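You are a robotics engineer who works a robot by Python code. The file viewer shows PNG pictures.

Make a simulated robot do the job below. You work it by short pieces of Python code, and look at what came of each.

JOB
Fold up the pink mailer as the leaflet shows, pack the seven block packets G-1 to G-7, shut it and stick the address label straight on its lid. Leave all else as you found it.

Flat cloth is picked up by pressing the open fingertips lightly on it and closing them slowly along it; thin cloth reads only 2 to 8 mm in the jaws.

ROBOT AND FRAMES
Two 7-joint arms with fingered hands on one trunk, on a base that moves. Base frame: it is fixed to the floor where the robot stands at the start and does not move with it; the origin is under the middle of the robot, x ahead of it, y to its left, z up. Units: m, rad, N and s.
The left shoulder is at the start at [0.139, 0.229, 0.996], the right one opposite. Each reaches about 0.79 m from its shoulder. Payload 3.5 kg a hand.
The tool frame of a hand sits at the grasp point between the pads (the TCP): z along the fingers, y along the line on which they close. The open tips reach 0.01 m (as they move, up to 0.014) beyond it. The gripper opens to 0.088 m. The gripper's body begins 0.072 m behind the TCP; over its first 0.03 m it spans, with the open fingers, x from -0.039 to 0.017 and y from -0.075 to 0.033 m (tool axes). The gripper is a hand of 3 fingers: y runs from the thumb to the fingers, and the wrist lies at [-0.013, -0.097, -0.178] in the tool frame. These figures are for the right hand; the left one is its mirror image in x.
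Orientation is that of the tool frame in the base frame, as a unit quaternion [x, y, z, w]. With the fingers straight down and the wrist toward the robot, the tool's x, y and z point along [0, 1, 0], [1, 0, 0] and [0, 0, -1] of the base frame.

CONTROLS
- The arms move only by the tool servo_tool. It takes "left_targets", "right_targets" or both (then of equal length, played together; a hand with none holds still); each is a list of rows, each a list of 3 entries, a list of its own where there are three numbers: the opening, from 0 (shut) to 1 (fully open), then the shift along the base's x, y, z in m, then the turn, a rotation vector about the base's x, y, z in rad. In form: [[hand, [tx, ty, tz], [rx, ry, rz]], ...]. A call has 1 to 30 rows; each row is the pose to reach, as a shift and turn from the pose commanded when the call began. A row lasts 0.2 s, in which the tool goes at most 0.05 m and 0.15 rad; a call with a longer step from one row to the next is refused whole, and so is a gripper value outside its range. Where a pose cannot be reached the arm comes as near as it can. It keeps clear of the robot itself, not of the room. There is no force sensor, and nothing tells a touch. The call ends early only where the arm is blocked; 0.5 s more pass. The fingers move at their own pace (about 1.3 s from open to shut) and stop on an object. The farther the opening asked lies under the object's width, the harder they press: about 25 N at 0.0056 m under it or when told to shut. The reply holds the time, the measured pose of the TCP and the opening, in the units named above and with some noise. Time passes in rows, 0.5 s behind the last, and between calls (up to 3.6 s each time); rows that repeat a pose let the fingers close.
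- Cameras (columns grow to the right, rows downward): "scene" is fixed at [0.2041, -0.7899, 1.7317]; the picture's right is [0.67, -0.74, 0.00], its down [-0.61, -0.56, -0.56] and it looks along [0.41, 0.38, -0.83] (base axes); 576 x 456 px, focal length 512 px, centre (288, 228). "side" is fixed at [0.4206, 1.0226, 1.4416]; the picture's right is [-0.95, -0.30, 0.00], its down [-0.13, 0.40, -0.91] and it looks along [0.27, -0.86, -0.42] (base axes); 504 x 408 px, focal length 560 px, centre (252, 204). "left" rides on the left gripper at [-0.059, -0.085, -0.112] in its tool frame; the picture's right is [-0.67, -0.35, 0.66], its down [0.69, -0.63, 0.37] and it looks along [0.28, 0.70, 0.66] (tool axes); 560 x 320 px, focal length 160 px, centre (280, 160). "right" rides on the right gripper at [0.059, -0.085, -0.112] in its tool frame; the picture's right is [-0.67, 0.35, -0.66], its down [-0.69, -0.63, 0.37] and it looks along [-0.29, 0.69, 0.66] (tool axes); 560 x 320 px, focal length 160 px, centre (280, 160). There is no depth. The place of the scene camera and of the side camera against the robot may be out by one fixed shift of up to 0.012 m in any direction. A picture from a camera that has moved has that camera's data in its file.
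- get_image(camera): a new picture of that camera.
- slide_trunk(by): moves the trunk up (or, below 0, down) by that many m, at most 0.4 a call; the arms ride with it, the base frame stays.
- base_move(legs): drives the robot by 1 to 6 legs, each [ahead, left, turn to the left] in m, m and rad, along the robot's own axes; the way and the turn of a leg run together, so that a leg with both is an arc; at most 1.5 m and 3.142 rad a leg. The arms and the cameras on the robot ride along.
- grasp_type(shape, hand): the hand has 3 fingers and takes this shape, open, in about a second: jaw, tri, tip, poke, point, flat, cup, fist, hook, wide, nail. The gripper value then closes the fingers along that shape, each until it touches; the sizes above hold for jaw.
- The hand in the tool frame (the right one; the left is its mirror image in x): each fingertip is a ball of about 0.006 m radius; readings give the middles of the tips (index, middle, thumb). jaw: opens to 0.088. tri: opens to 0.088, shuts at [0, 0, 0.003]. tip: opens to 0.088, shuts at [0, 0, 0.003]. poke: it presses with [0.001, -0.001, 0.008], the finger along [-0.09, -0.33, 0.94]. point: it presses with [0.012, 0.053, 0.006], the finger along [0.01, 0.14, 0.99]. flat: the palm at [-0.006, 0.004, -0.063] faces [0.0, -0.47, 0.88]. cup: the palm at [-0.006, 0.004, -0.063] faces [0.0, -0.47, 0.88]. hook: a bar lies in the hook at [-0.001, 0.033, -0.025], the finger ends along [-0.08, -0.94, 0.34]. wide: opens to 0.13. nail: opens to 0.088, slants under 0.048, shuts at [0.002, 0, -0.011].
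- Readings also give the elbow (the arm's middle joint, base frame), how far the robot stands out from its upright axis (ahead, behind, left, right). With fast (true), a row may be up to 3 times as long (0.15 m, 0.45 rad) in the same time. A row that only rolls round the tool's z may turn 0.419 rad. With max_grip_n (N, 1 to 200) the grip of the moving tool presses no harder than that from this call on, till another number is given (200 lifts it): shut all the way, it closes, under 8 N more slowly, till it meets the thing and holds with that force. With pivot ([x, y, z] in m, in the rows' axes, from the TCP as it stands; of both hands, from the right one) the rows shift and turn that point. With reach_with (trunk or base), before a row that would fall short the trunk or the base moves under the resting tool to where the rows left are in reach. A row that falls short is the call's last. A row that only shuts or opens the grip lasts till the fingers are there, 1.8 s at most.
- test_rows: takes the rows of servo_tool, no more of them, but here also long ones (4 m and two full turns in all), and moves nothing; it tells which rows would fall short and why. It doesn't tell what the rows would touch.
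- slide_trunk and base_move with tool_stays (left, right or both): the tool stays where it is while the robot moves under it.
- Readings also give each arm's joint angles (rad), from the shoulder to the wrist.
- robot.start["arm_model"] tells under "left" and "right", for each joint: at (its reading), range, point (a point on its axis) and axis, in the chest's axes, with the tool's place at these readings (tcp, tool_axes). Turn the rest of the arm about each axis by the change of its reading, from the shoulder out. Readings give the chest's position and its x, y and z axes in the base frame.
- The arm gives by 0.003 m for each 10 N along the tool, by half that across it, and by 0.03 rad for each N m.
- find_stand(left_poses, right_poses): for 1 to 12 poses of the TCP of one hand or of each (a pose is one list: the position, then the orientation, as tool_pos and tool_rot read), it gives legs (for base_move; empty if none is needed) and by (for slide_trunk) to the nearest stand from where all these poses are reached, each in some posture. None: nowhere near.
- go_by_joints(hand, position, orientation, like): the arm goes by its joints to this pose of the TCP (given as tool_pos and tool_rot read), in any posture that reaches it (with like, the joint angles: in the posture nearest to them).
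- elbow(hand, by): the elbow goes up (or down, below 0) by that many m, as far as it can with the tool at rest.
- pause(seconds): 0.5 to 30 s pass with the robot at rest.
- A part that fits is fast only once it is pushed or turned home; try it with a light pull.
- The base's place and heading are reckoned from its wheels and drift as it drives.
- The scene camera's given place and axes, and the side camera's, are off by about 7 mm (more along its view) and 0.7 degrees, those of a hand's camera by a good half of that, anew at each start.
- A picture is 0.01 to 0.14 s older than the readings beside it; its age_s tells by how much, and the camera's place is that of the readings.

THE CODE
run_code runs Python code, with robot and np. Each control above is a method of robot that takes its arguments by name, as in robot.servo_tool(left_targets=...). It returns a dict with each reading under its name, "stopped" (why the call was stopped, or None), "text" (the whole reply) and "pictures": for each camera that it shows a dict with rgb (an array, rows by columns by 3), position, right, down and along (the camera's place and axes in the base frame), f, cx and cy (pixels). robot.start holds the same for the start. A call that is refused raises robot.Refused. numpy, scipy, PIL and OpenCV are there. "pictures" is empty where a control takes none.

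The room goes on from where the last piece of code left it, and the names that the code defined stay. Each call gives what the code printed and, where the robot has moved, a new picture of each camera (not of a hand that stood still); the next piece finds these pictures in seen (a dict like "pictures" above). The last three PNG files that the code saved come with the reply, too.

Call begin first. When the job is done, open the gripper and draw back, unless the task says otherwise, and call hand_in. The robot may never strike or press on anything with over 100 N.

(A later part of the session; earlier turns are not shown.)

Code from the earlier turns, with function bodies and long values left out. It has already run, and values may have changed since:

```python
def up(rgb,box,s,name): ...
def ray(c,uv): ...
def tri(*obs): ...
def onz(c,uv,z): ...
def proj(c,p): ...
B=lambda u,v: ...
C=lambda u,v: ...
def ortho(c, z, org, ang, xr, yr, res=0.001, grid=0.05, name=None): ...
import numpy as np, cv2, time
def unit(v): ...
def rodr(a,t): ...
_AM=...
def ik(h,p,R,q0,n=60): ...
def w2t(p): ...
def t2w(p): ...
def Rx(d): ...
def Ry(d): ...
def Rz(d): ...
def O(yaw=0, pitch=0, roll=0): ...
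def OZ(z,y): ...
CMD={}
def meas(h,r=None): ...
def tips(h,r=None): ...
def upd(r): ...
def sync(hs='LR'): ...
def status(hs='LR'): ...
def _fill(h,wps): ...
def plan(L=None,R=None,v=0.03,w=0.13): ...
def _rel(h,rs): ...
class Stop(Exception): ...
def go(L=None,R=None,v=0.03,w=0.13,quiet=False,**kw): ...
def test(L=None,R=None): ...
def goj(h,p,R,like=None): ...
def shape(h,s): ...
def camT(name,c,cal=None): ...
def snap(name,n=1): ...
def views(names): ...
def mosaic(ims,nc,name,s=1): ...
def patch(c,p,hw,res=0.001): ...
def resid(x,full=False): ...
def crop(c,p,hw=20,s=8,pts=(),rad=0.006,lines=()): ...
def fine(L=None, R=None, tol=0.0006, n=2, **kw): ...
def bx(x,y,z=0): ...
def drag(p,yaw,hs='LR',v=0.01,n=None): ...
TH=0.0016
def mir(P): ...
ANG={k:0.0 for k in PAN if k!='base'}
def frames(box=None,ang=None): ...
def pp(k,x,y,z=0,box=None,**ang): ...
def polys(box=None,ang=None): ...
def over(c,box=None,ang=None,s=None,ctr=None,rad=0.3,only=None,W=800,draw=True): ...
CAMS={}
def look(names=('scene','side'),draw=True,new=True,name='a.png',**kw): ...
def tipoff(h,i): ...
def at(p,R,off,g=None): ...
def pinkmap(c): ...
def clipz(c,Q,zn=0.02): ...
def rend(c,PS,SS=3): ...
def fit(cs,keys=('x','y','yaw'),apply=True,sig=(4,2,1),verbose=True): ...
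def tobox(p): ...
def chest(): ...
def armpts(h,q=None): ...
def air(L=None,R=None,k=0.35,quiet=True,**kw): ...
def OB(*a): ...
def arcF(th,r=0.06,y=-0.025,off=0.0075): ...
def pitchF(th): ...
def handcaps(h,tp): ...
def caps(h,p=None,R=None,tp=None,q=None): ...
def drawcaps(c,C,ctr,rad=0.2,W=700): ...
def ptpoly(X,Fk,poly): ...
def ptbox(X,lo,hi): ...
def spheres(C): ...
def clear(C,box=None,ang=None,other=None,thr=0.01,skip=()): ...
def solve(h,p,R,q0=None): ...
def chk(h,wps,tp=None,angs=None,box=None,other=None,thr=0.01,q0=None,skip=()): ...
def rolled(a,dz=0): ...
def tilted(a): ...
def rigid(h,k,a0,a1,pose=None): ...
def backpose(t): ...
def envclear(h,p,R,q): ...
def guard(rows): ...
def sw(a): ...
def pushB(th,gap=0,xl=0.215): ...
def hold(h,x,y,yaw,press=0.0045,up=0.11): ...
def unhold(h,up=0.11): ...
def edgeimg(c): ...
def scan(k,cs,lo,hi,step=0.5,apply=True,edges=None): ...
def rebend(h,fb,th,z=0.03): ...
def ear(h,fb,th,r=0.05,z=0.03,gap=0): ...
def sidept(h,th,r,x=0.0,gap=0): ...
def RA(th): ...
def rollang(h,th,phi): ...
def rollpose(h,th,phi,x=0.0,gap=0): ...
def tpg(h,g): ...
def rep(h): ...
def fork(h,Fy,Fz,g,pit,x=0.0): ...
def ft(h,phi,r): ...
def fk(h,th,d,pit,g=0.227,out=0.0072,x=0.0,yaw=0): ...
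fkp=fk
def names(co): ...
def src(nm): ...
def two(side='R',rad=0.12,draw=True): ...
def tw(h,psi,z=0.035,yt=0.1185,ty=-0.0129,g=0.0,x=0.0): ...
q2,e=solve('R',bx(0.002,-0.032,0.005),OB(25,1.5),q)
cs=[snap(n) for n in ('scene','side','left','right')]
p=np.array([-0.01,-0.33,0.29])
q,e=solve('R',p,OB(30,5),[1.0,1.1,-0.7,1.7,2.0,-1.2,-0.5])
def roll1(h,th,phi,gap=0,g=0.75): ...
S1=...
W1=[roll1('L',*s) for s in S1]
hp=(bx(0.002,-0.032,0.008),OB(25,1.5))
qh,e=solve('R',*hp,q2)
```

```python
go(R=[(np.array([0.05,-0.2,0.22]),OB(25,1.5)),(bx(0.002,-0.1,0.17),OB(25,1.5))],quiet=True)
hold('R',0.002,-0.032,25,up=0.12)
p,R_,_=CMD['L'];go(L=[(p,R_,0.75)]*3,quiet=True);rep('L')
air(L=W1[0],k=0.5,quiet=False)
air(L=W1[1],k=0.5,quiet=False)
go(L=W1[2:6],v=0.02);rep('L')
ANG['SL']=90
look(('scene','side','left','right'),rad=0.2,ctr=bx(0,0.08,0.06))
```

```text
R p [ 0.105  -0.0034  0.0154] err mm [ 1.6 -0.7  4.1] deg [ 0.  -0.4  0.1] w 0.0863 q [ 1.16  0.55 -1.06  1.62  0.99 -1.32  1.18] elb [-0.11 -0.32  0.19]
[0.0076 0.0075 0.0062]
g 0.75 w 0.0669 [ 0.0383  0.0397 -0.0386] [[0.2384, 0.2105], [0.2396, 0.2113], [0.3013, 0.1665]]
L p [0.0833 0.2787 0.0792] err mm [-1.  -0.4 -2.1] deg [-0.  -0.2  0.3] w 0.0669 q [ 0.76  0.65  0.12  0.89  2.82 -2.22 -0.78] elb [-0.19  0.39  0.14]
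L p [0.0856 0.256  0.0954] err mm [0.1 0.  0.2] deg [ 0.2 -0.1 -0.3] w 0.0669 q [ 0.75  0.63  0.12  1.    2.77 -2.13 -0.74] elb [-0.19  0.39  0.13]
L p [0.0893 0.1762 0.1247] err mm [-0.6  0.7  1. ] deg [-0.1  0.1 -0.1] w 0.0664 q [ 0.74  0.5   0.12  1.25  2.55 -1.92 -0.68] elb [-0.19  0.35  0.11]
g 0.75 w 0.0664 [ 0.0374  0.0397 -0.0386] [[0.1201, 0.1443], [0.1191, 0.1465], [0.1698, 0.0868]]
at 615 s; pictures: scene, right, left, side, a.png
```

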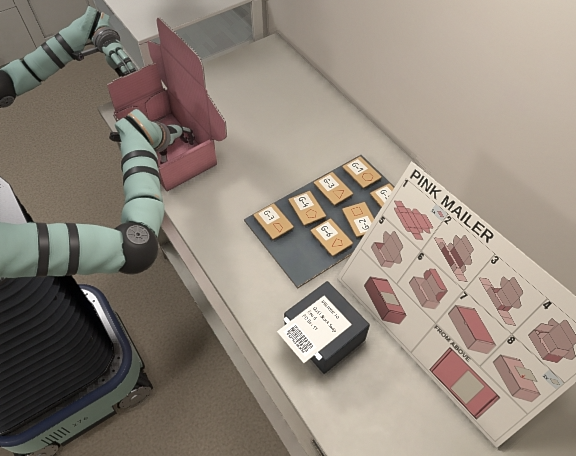

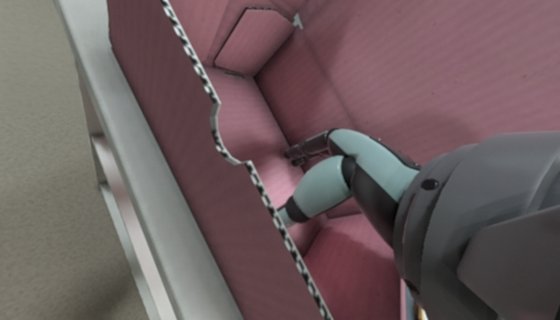

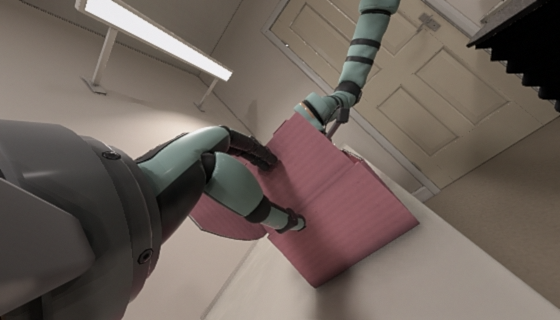

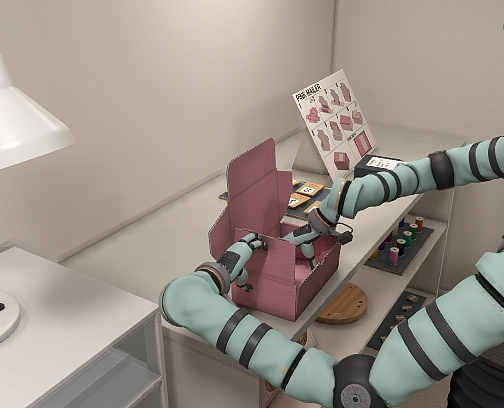

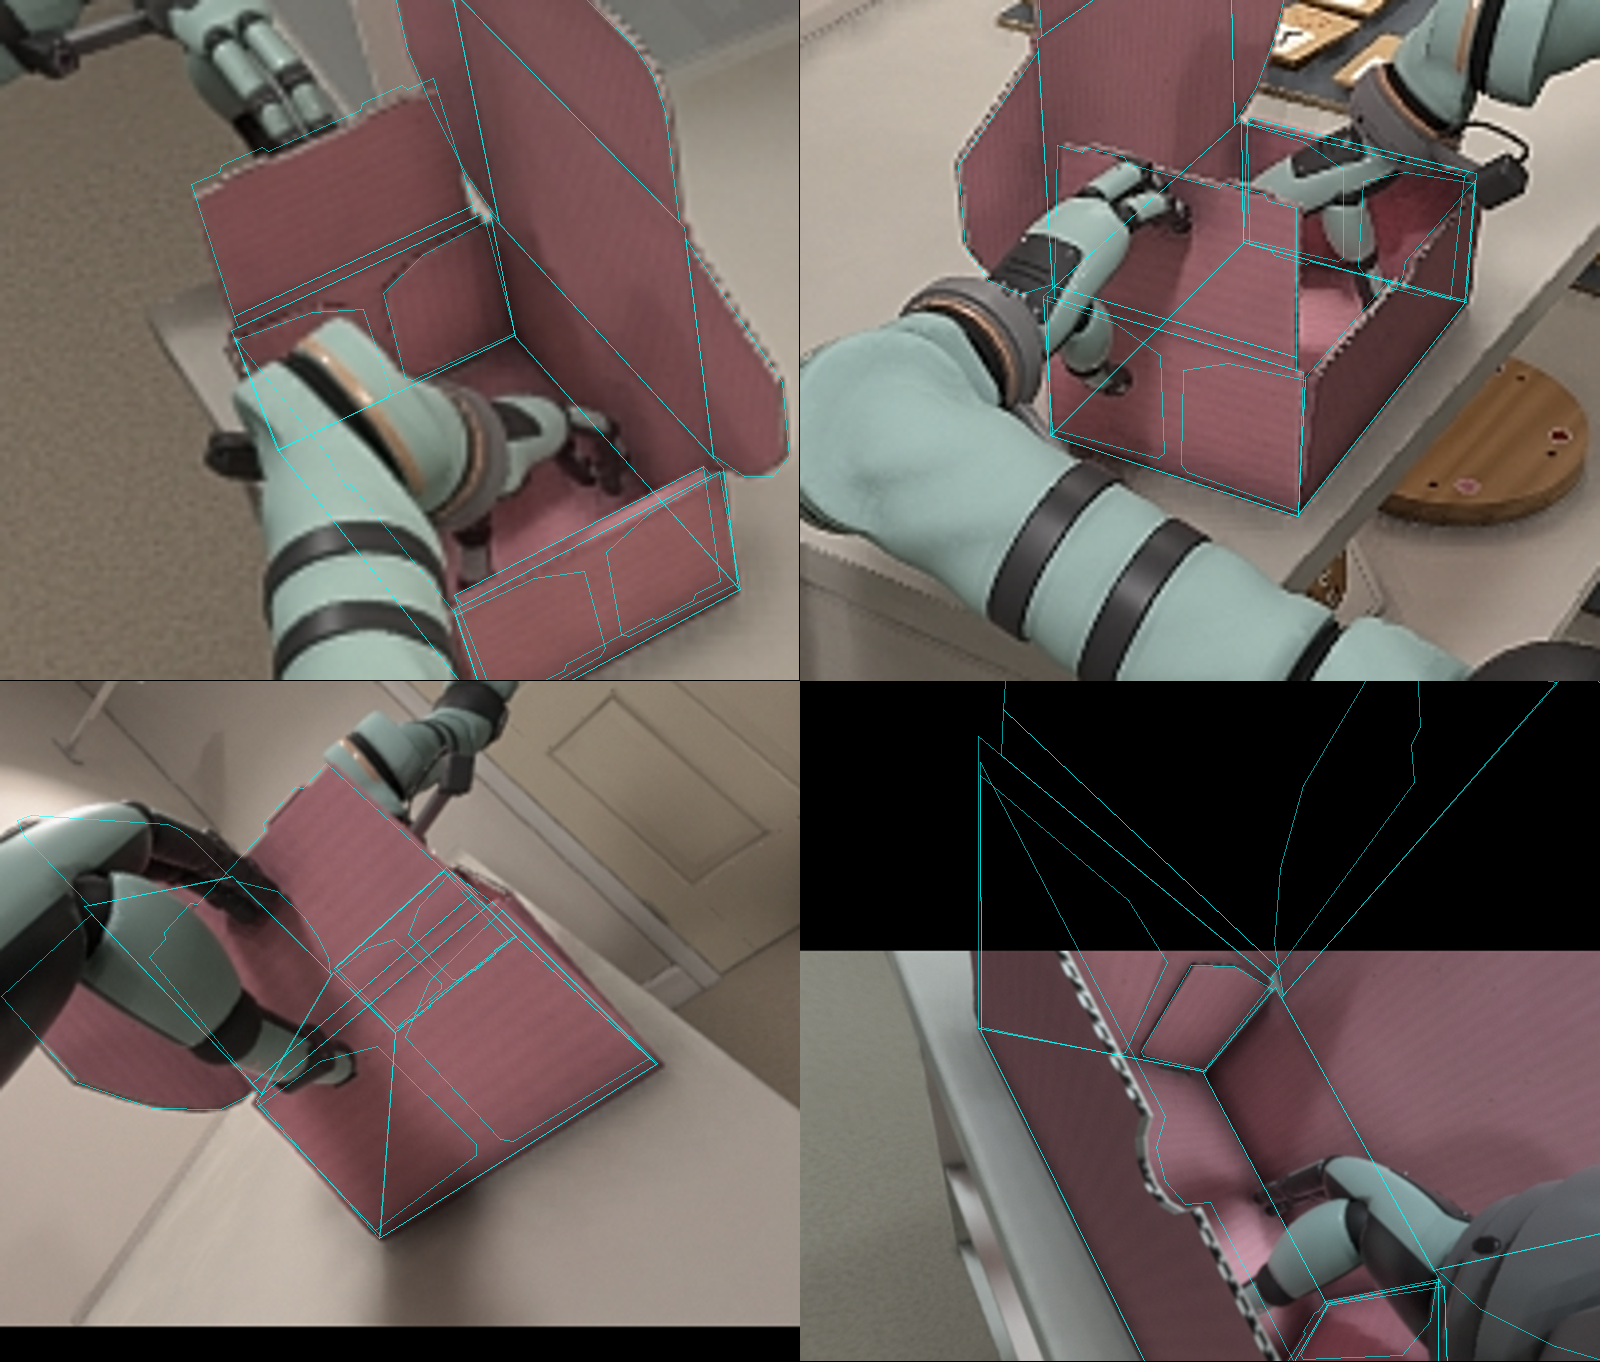

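```python
ANG['F']=88
go(L=W1[6:13],v=0.015);rep('L')
go(L=W1[13:],v=0.012,w=0.08);rep('L')
ANG.update(rollang('L',90,126))
two('L')
```

```text
L p [0.0943 0.122  0.1   ] err mm [1.5 2.2 1.4] deg [-0.2 -0.2 -0.1] w 0.0674 q [ 0.76  0.44  0.    1.35  2.26 -1.8  -0.64] elb [-0.18  0.33  0.11]
g 0.75 w 0.0674 [ 0.039   0.0407 -0.0408] [[0.0596, 0.1143], [0.0589, 0.1162], [0.1242, 0.0674]]
L p [0.0921 0.1231 0.0518] err mm [-0.6  0.8  0.8] deg [-0.2  0.3  0.1] w 0.0636 q [ 0.77  0.44 -0.08  1.35  2.08 -1.81 -0.6 ] elb [-0.18  0.33  0.11]
g 0.75 w 0.0636 [ 0.0361  0.0369 -0.0339] [[0.0596, 0.0569], [0.0595, 0.0583], [0.124, 0.0292]]
at 619 s; pictures: scene, right, left, side, a.png
```

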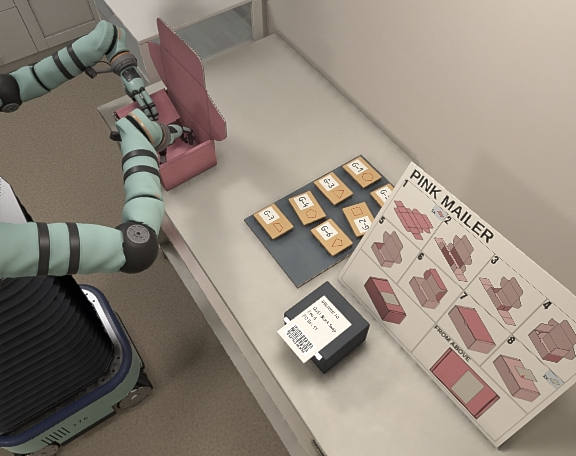

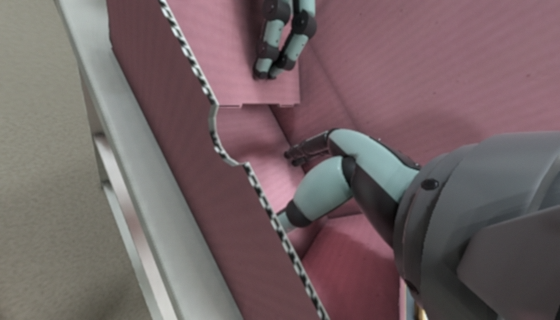

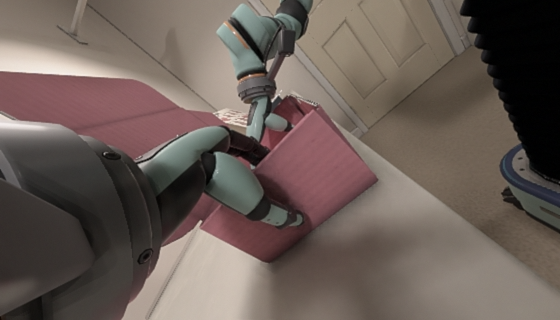

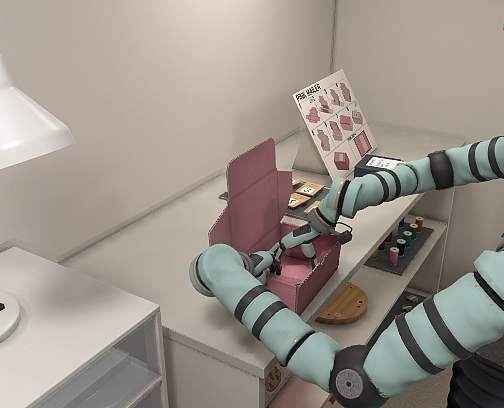

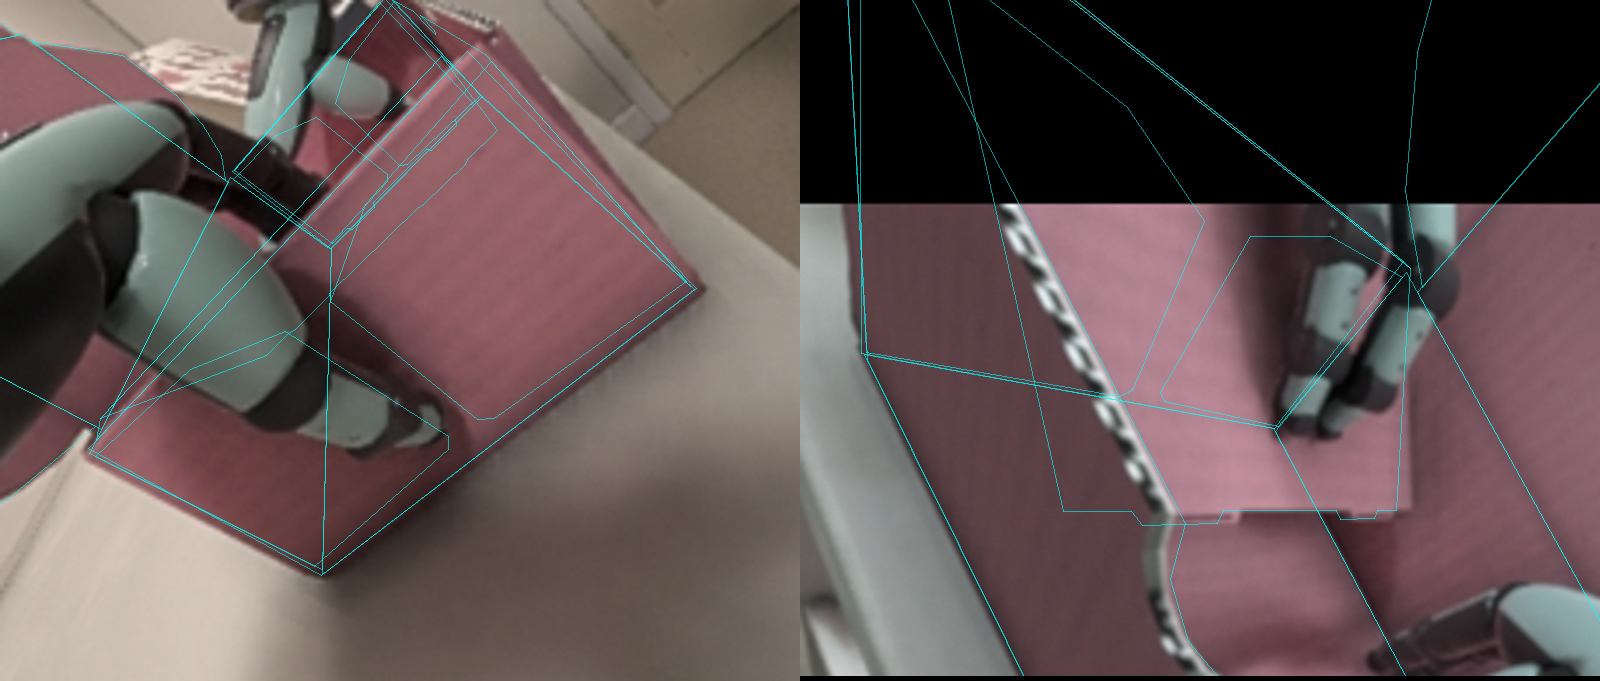

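```python
go(L=[fork('L',0.053,0.062,0.9,20),fork('L',0.050,0.08,1.0,28),fork('L',0.052,0.10,1.0,35),fork('L',0.07,0.135,1.0,45),fork('L',0.12,0.16,1.0,45),fork('L',0.17,0.16,1.0,45)],v=0.02);rep('L')
p,R_,_=CMD['L'];go(L=[(p,R_,0.227)]*3,quiet=True);rep('L')
ANG.update(rollang('L',70,92))
look(('scene','side','left','right'),rad=0.2,ctr=bx(0,0.1,0.06))
```

```text
L p [0.0875 0.238  0.1337] err mm [0.9 1.5 0.3] deg [0.1 0.3 0. ] w 0.0822 q [ 0.75  0.66  0.09  1.19  2.66 -2.01 -0.64] elb [-0.19  0.39  0.14]
g 1.0 w 0.0822 [ 0.048   0.0502 -0.05  ] [[0.1733, 0.1594], [0.1708, 0.1599], [0.2444, 0.0919]]
g 0.23 w 0.0185 [ 0.0161  0.0164 -0.0175] [[0.1957, 0.1382], [0.1942, 0.1371], [0.2196, 0.1145]]
at 627 s; pictures: scene, left, side, a.png
```

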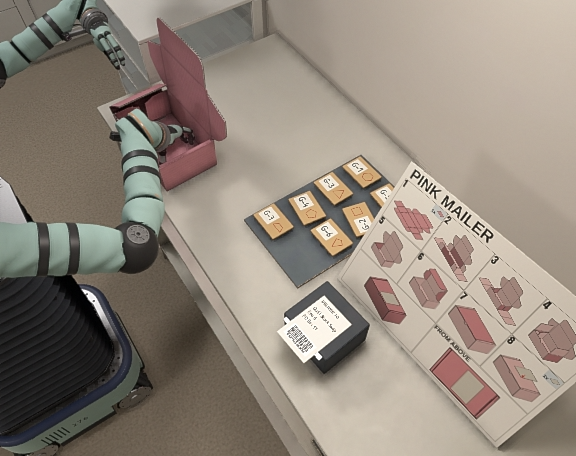

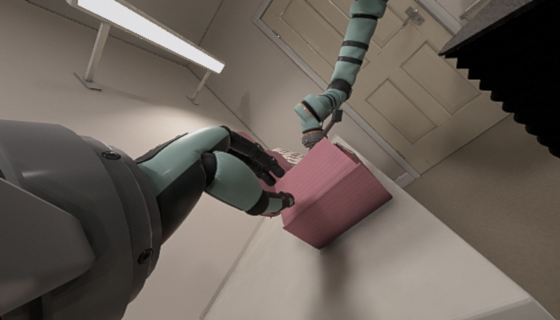

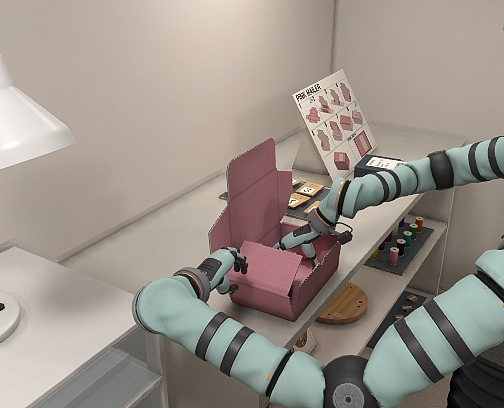

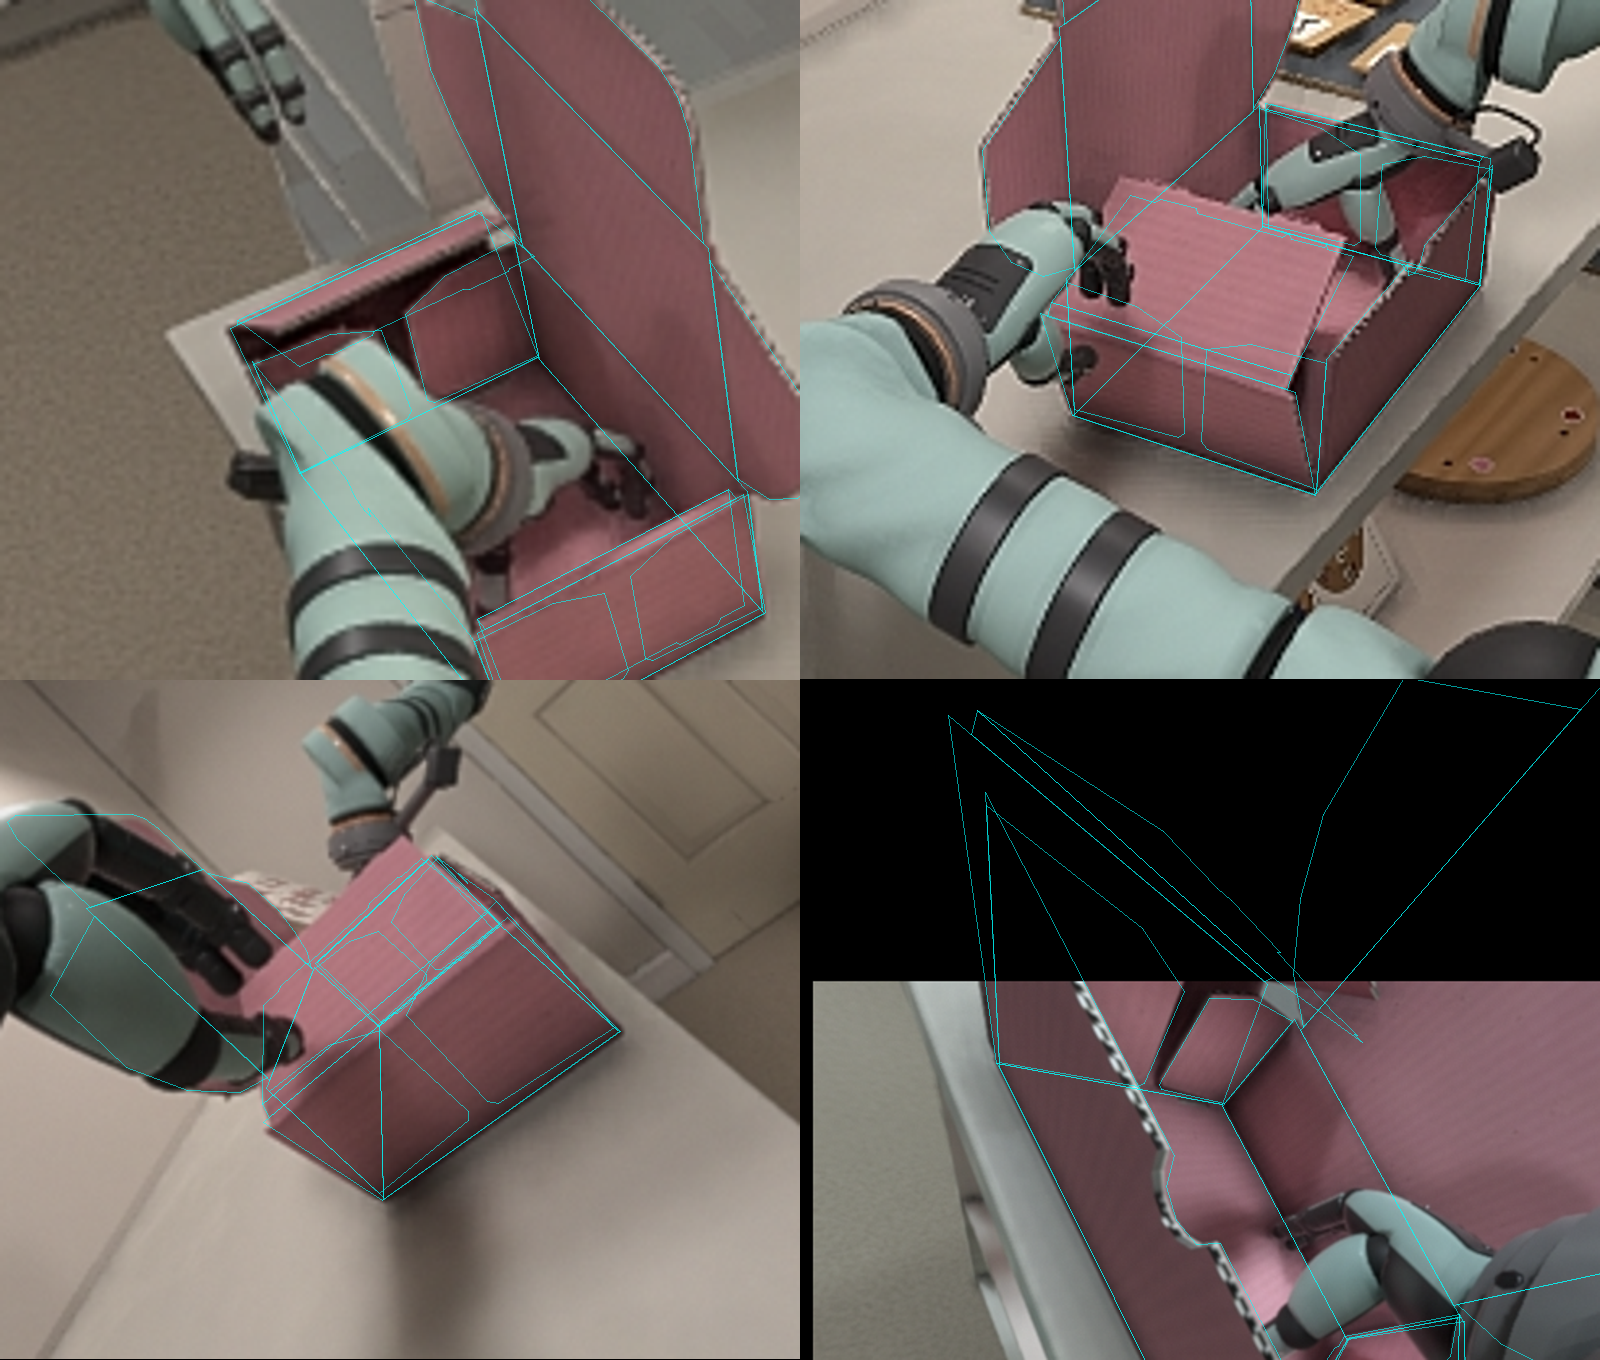

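```python
pathL=[(68,-0.01,45,0.03),(68,0.004,45,0.012),(72,0.008,45,0.008),(80,0.011,45,0.008),(90,0.013,43,0.008),(90,0.018,33,0.008),(90,0.024,22,0.008),(90,0.032,12,0.008),(90,0.042,4,0.008),(90,0.050,0,0.008)]
WL=[fkp('L',a,b,c,out=o) for a,b,c,o in pathL]
print(test(L=WL+[tw('L',22)])['text'][:100])
air(L=WL[0],k=0.5,quiet=False)
go(L=WL[1:5],v=0.008,w=0.06);rep('L')
go(L=WL[5:7],v=0.005,w=0.06);rep('L')
ANG.update(rollang('L',90,133))
two('L')
```

```text
every row is in reach
left fingertips at the last pose, as now bent (base frame): [[0.681, 0.12, 0.819], [0.696, 0.123, 0.818], [0.68, 0.154, 0.82]]
every row is in reach
left fingertips at the last pose, as now bent (base frame): [[0.681, 0.12, 0.8
L p [0.0894 0.1946 0.0959] err mm [-1.4 -0.1  0.9] deg [-0.2 -0.1  0. ] w 0.0188 q [ 0.73  0.52  0.1   1.2   2.52 -1.96 -0.71] elb [-0.19  0.36  0.12]
L p [0.0931 0.1404 0.0902] err mm [-0.7  0.7  0.5] deg [ 0.1 -0.1  0.1] w 0.0197 q [ 0.74  0.44  0.05  1.27  2.35 -1.84 -0.71] elb [-0.19  0.34  0.11]
g 0.23 w 0.0197 [ 0.0161  0.0164 -0.0165] [[0.0977, 0.0928], [0.0962, 0.0917], [0.1226, 0.0717]]
L p [0.0943 0.1351 0.0786] err mm [ 0.2 -0.1  4.2] deg [-0.3  0.1  0.2] w 0.02 q [ 0.81  0.52 -0.11  1.39  2.12 -1.83 -0.52] elb [-0.17  0.35  0.13]
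g 0.23 w 0.02 [ 0.0158  0.0178 -0.0172] [[0.0903, 0.0756], [0.0886, 0.0764], [0.1209, 0.0631]]
at 635 s; pictures: scene, left, side, a.png
```

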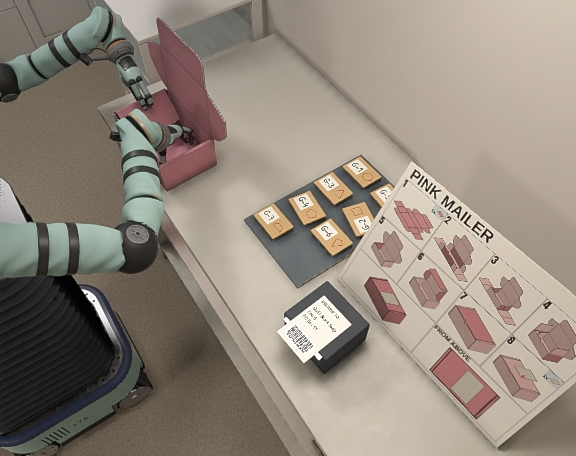

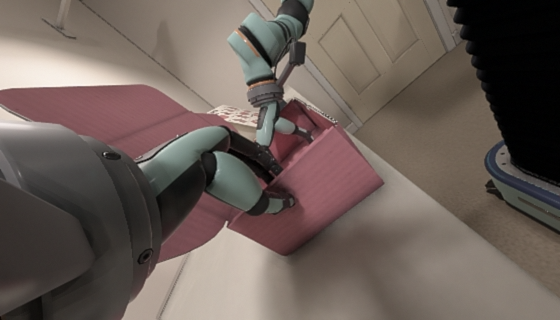

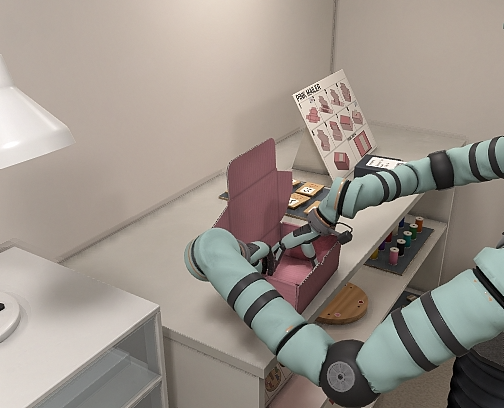

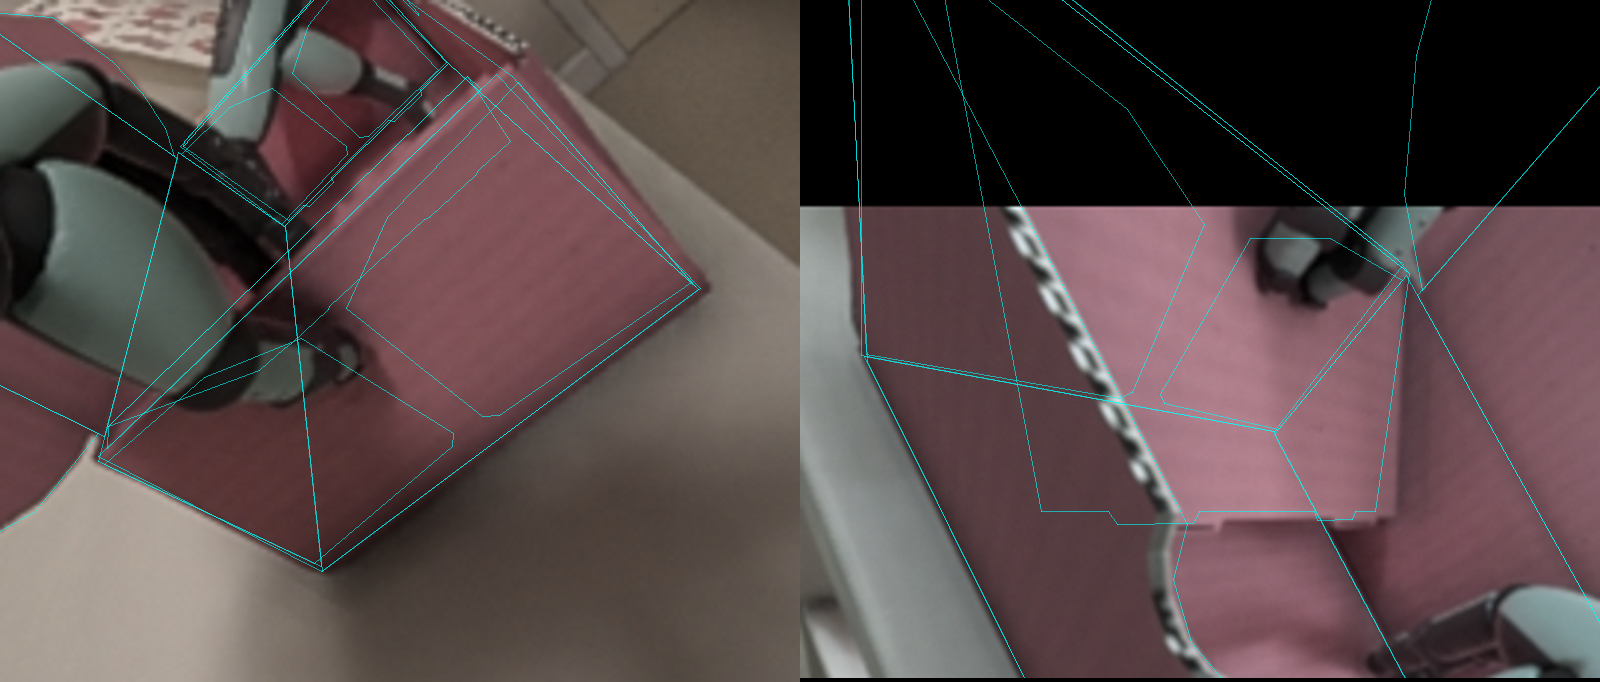

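```python
go(L=WL[7:8],v=0.004,w=0.05);rep('L')
go(L=WL[8:9],v=0.004,w=0.05);rep('L')
go(L=WL[9:10],v=0.004,w=0.05);rep('L')
wl=fkp('L',90,0.050,0,g=0.12,out=0.008)
go(L=[wl],v=0.004,max_grip_n=20);rep('L')
go(L=[(wl[0],wl[1],0.0)]*3);rep('L')
ANG.update(rollang('L',90,170))
two('L')
```

```text
L p [0.094  0.1346 0.0679] err mm [-0.1  0.9  4.1] deg [-0.1 -0.   0.2] w 0.021 q [ 0.85  0.53 -0.19  1.42  2.01 -1.87 -0.42] elb [-0.17  0.34  0.14]
g 0.23 w 0.021 [ 0.016   0.015  -0.0168] [[0.0891, 0.0612], [0.0903, 0.0615], [0.1215, 0.0557]]
L p [0.0945 0.1335 0.0546] err mm [0.3 0.7 3. ] deg [-0.1  0.2  0.2] w 0.0211 q [ 0.89  0.54 -0.27  1.43  1.92 -1.89 -0.35] elb [-0.16  0.34  0.15]
g 0.23 w 0.0211 [ 0.0158  0.016  -0.0168] [[0.0885, 0.0467], [0.0884, 0.047], [0.1211, 0.0446]]
L p [0.0957 0.1327 0.0459] err mm [1.5 0.2 3.4] deg [-0.   0.1  0.3] w 0.0202 q [ 0.9   0.54 -0.31  1.43  1.88 -1.9  -0.32] elb [-0.15  0.34  0.14]
g 0.23 w 0.0202 [ 0.0156  0.016  -0.0168] [[0.088, 0.0356], [0.0876, 0.0372], [0.1204, 0.0371]]
L p [0.0945 0.1351 0.0455] err mm [ 0.5 -2.1  3. ] deg [-0.   0.1  0.3] w 0.0185 q [ 0.9   0.54 -0.31  1.43  1.88 -1.9  -0.33] elb [-0.16  0.34  0.15]
g 0.12 w 0.0185 [ 0.0144  0.0157 -0.0147] [[0.0917, 0.0358], [0.0905, 0.0362], [0.1208, 0.0367]]
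L p [0.0944 0.1353 0.0455] err mm [ 0.5 -1.9  3. ] deg [-0.   0.1  0.3] w 0.018 q [ 0.9   0.54 -0.31  1.43  1.88 -1.9  -0.33] elb [-0.16  0.34  0.15]
g 0.0 w 0.018 [ 0.0154  0.0157 -0.0147] [[0.0909, 0.036], [0.0907, 0.0362], [0.121, 0.0367]]
at 643 s; pictures: scene, left, side, a.png
```

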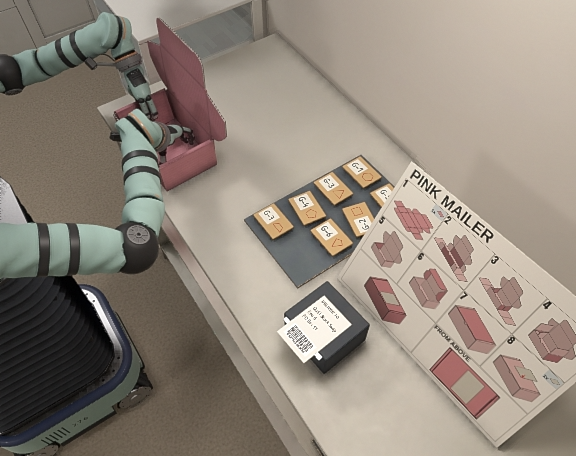

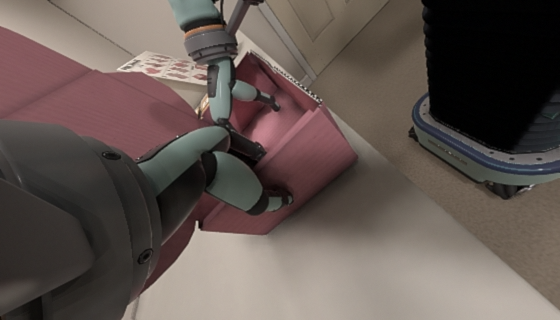

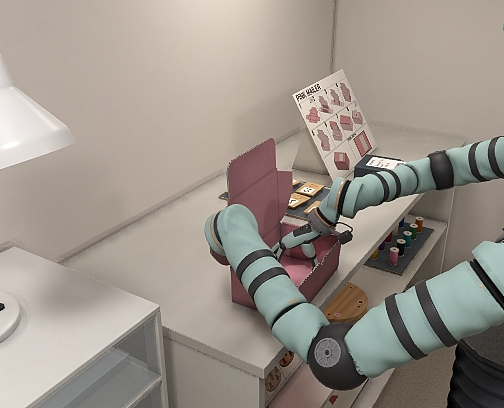

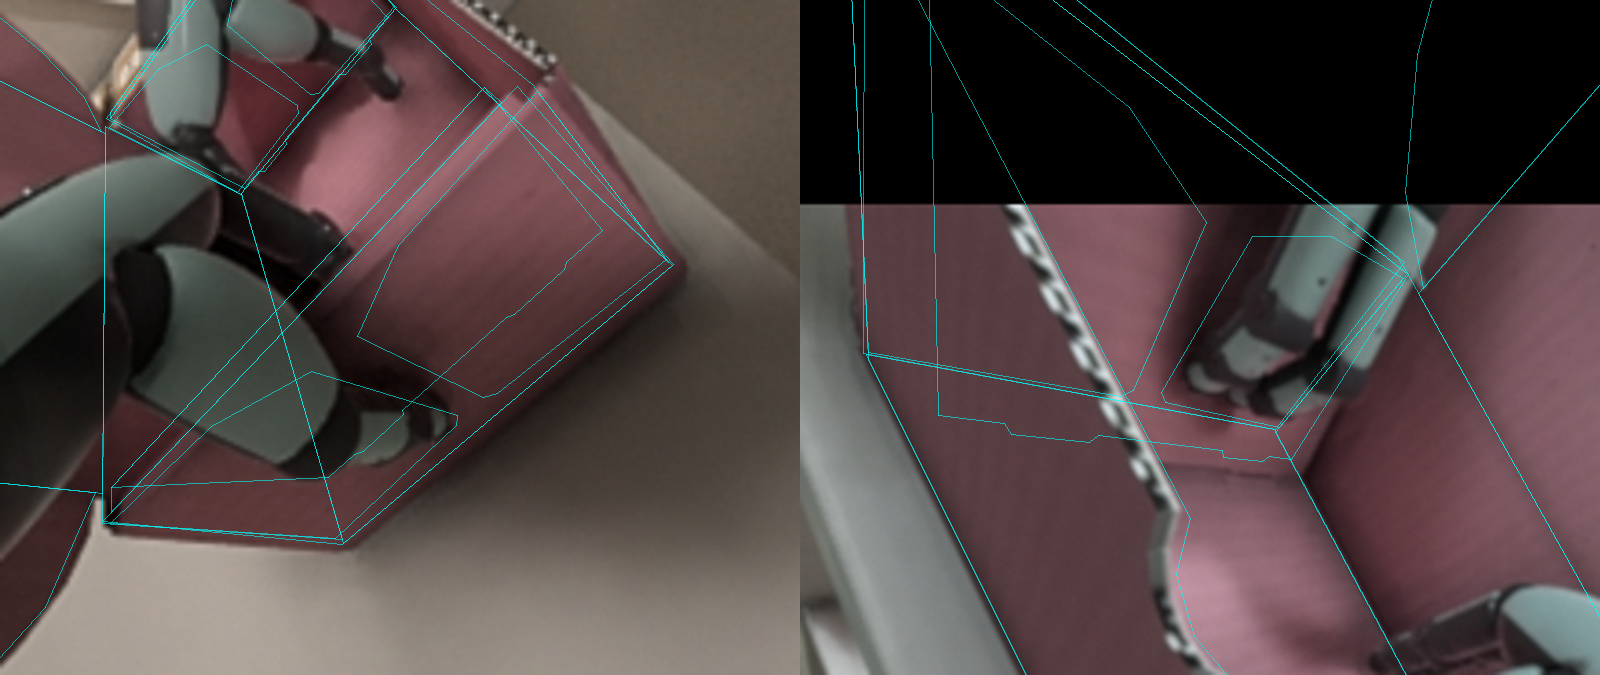

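```python
for psi in (11,20):
    go(L=[tw('L',psi,yt=0.1205,ty=-0.0135)],v=0.004,w=0.05);rep('L')
c=snap('right',2);CAMS['right']=c
ANG.update(rollang('L',90,180))
mosaic([over(c,ctr=bx(0.02,0.09,0.015),rad=0.06,draw=False),over(c,ctr=bx(0.02,0.09,0.015),rad=0.06)],2,'a.png')
```

```text
L p [0.0946 0.1362 0.0461] err mm [ 0.5 -0.   0.8] deg [-0.3  0.2 -0.3] w 0.0166 q [ 0.85  0.55 -0.3   1.52  1.76 -1.8  -0.18] elb [-0.16  0.35  0.14]
g 0.0 w 0.0166 [ 0.0117  0.0157 -0.0136] [[0.0943, 0.0372], [0.0934, 0.0368], [0.121, 0.0368]]
L p [0.0953 0.1374 0.0449] err mm [ 1.2  0.6 -0.4] deg [ 0.   0.  -0.4] w 0.0154 q [ 0.8   0.55 -0.28  1.6   1.64 -1.75 -0.04] elb [-0.18  0.35  0.13]
g 0.0 w 0.0154 [ 0.0087  0.0145 -0.0133] [[0.0984, 0.0363], [0.0971, 0.0356], [0.1216, 0.0373]]
at 648 s; pictures: scene, left, side, a.png
```

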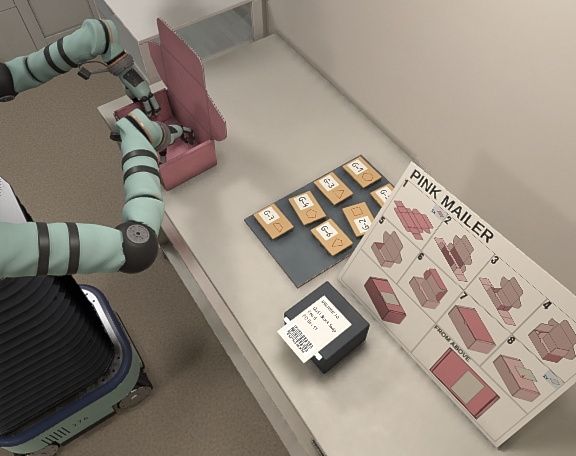

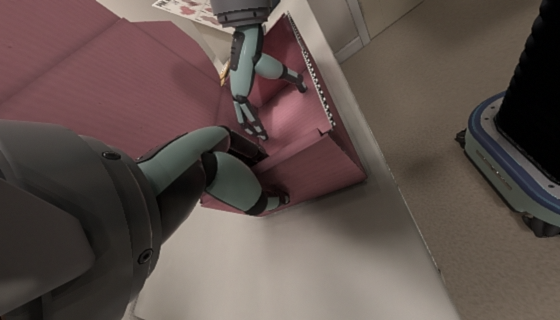

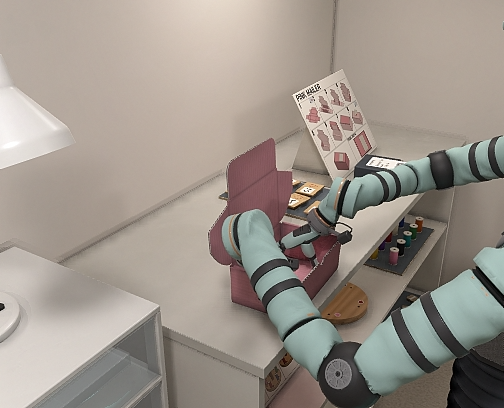

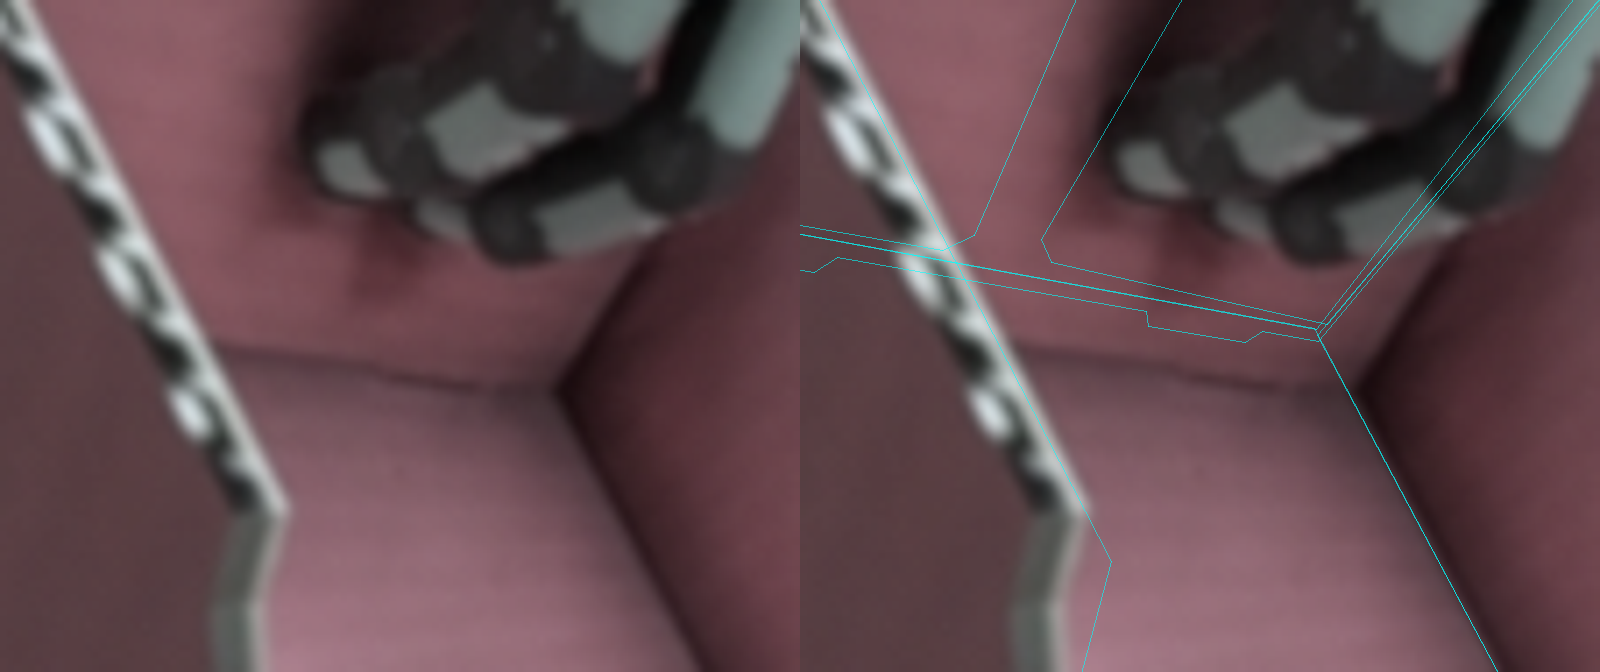

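```python
for psi in (27,):
    go(L=[tw('L',psi,yt=0.1205,ty=-0.0130)],v=0.004,w=0.04);rep('L')
c=snap('right',2);CAMS['right']=c
mosaic([over(c,ctr=bx(0.02,0.09,0.015),rad=0.06,draw=False),over(c,ctr=bx(0.02,0.09,0.015),rad=0.06)],2,'a.png')
```

```text
L p [0.095  0.1375 0.0455] err mm [ 1.1 -0.4  0.2] deg [-0.2  0.2 -0.6] w 0.01 q [ 0.78  0.55 -0.28  1.65  1.56 -1.72  0.07] elb [-0.18  0.35  0.12]
g 0.0 w 0.01 [ 0.0062  0.0127 -0.0098] [[0.101, 0.037], [0.1008, 0.0354], [0.1167, 0.0379]]
at 652 s; pictures: scene, left, side, a.png
```

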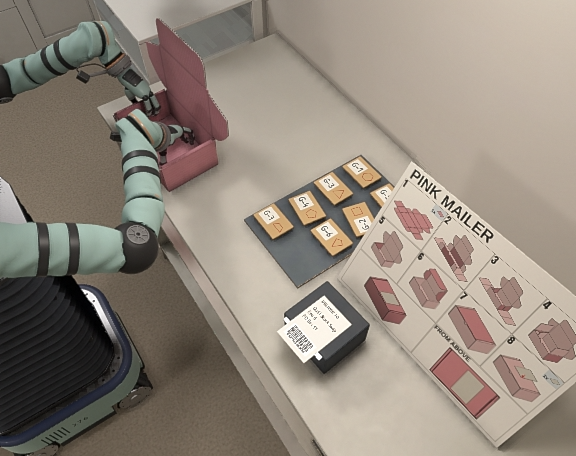

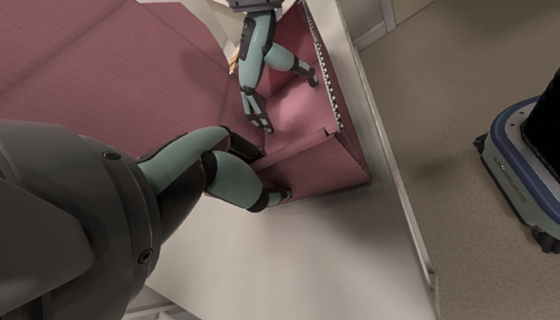

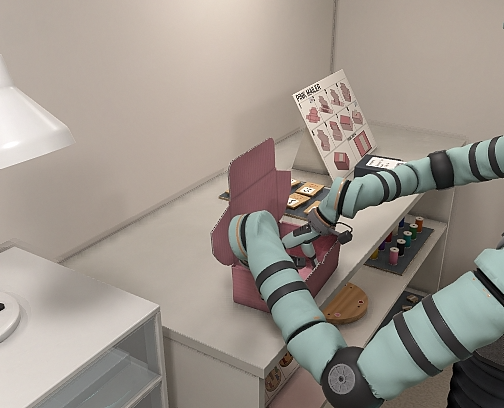

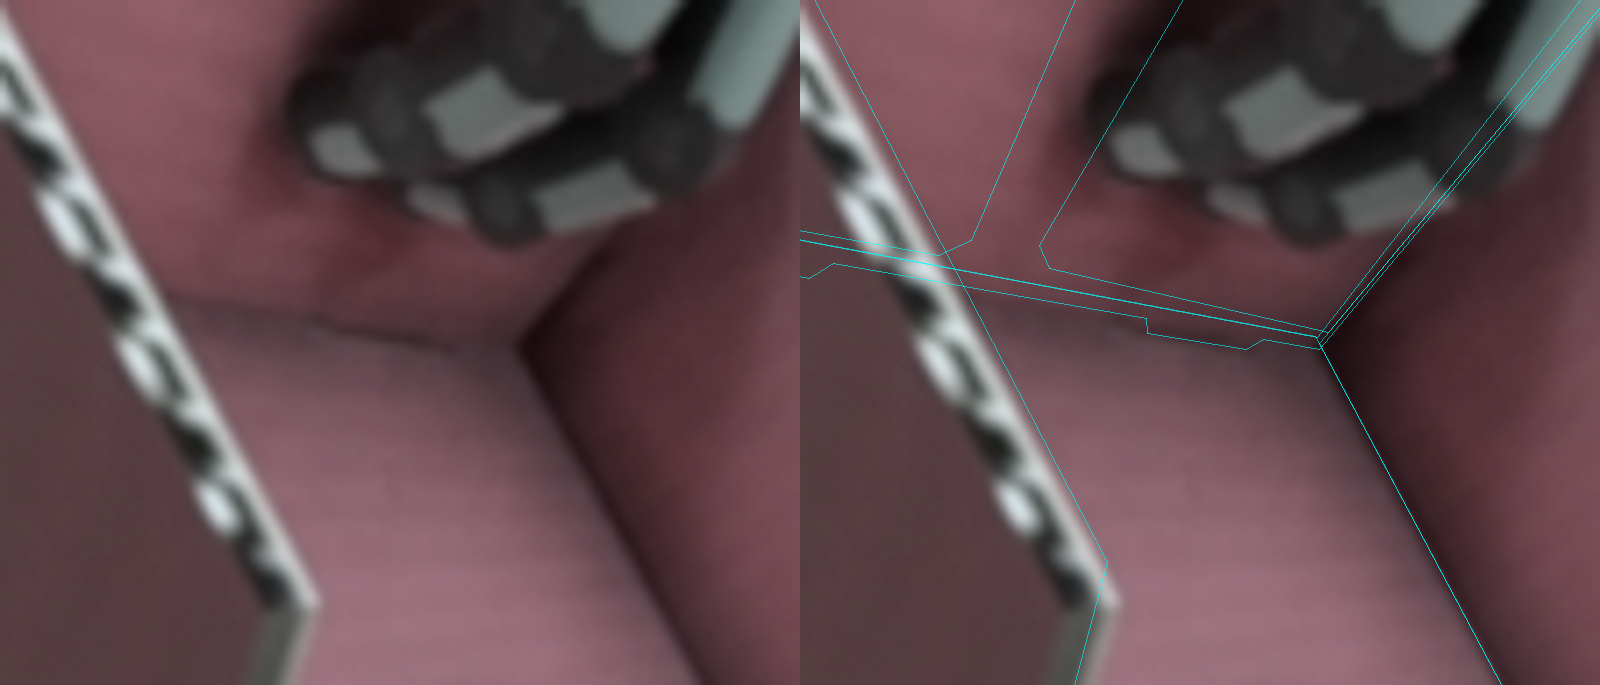

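```python
p,R_,_=CMD['L']
go(L=[(p,R_,0.2),(p,R_,0.35),(p,R_,0.5),(p,R_,0.5)]);rep('L')
c=snap('right',3);CAMS['right']=c
im1=over(c,ctr=bx(0.02,0.09,0.015),rad=0.06,draw=False)
go(L=[(p+[0,0,0.075],R_,0.5),(p+[-0.01,0.04,0.11],OB(-55,10),0.7),(bx(-0.04,0.22,0.17),OB(-40,5),1.0)],v=0.02)
c=snap('right',3)
im2=over(c,ctr=bx(0.02,0.09,0.03),rad=0.09,draw=False)
unhold('R',0.13)
cs=[snap(n) for n in ('scene','side','left','right')]
fit(cs,('x','y','yaw','B'))
mosaic([im1,im2,over(cs[0],rad=0.2),over(cs[1],rad=0.2)],2,'a.png')
```

```text
L p [0.0954 0.138  0.0457] err mm [1.5 0.1 0.4] deg [-0.1  0.3 -0.2] w 0.043 q [ 0.78  0.55 -0.28  1.65  1.55 -1.72  0.08] elb [-0.18  0.35  0.13]
g 0.5 w 0.043 [ 0.0265  0.0282 -0.0287] [[0.083, 0.0357], [0.088, 0.0354], [0.1342, 0.0363]]
L p [0.0497 0.2463 0.1762] err mm [ 1.7 -0.4 -0.1] deg [-0.5 -0.  -0. ] w 0.0826 q [ 0.66  0.93 -0.    2.06  1.75 -1.81  0.62] elb [-0.23  0.46  0.18]
fit [0.0993 0.0259 0.0063] {'yaw': 4.5, 'pitch': 0.0, 'roll': 0.0} {'B': 86.0} rms 0.258
at 662 s; pictures: scene, right, left, side, a.png
```

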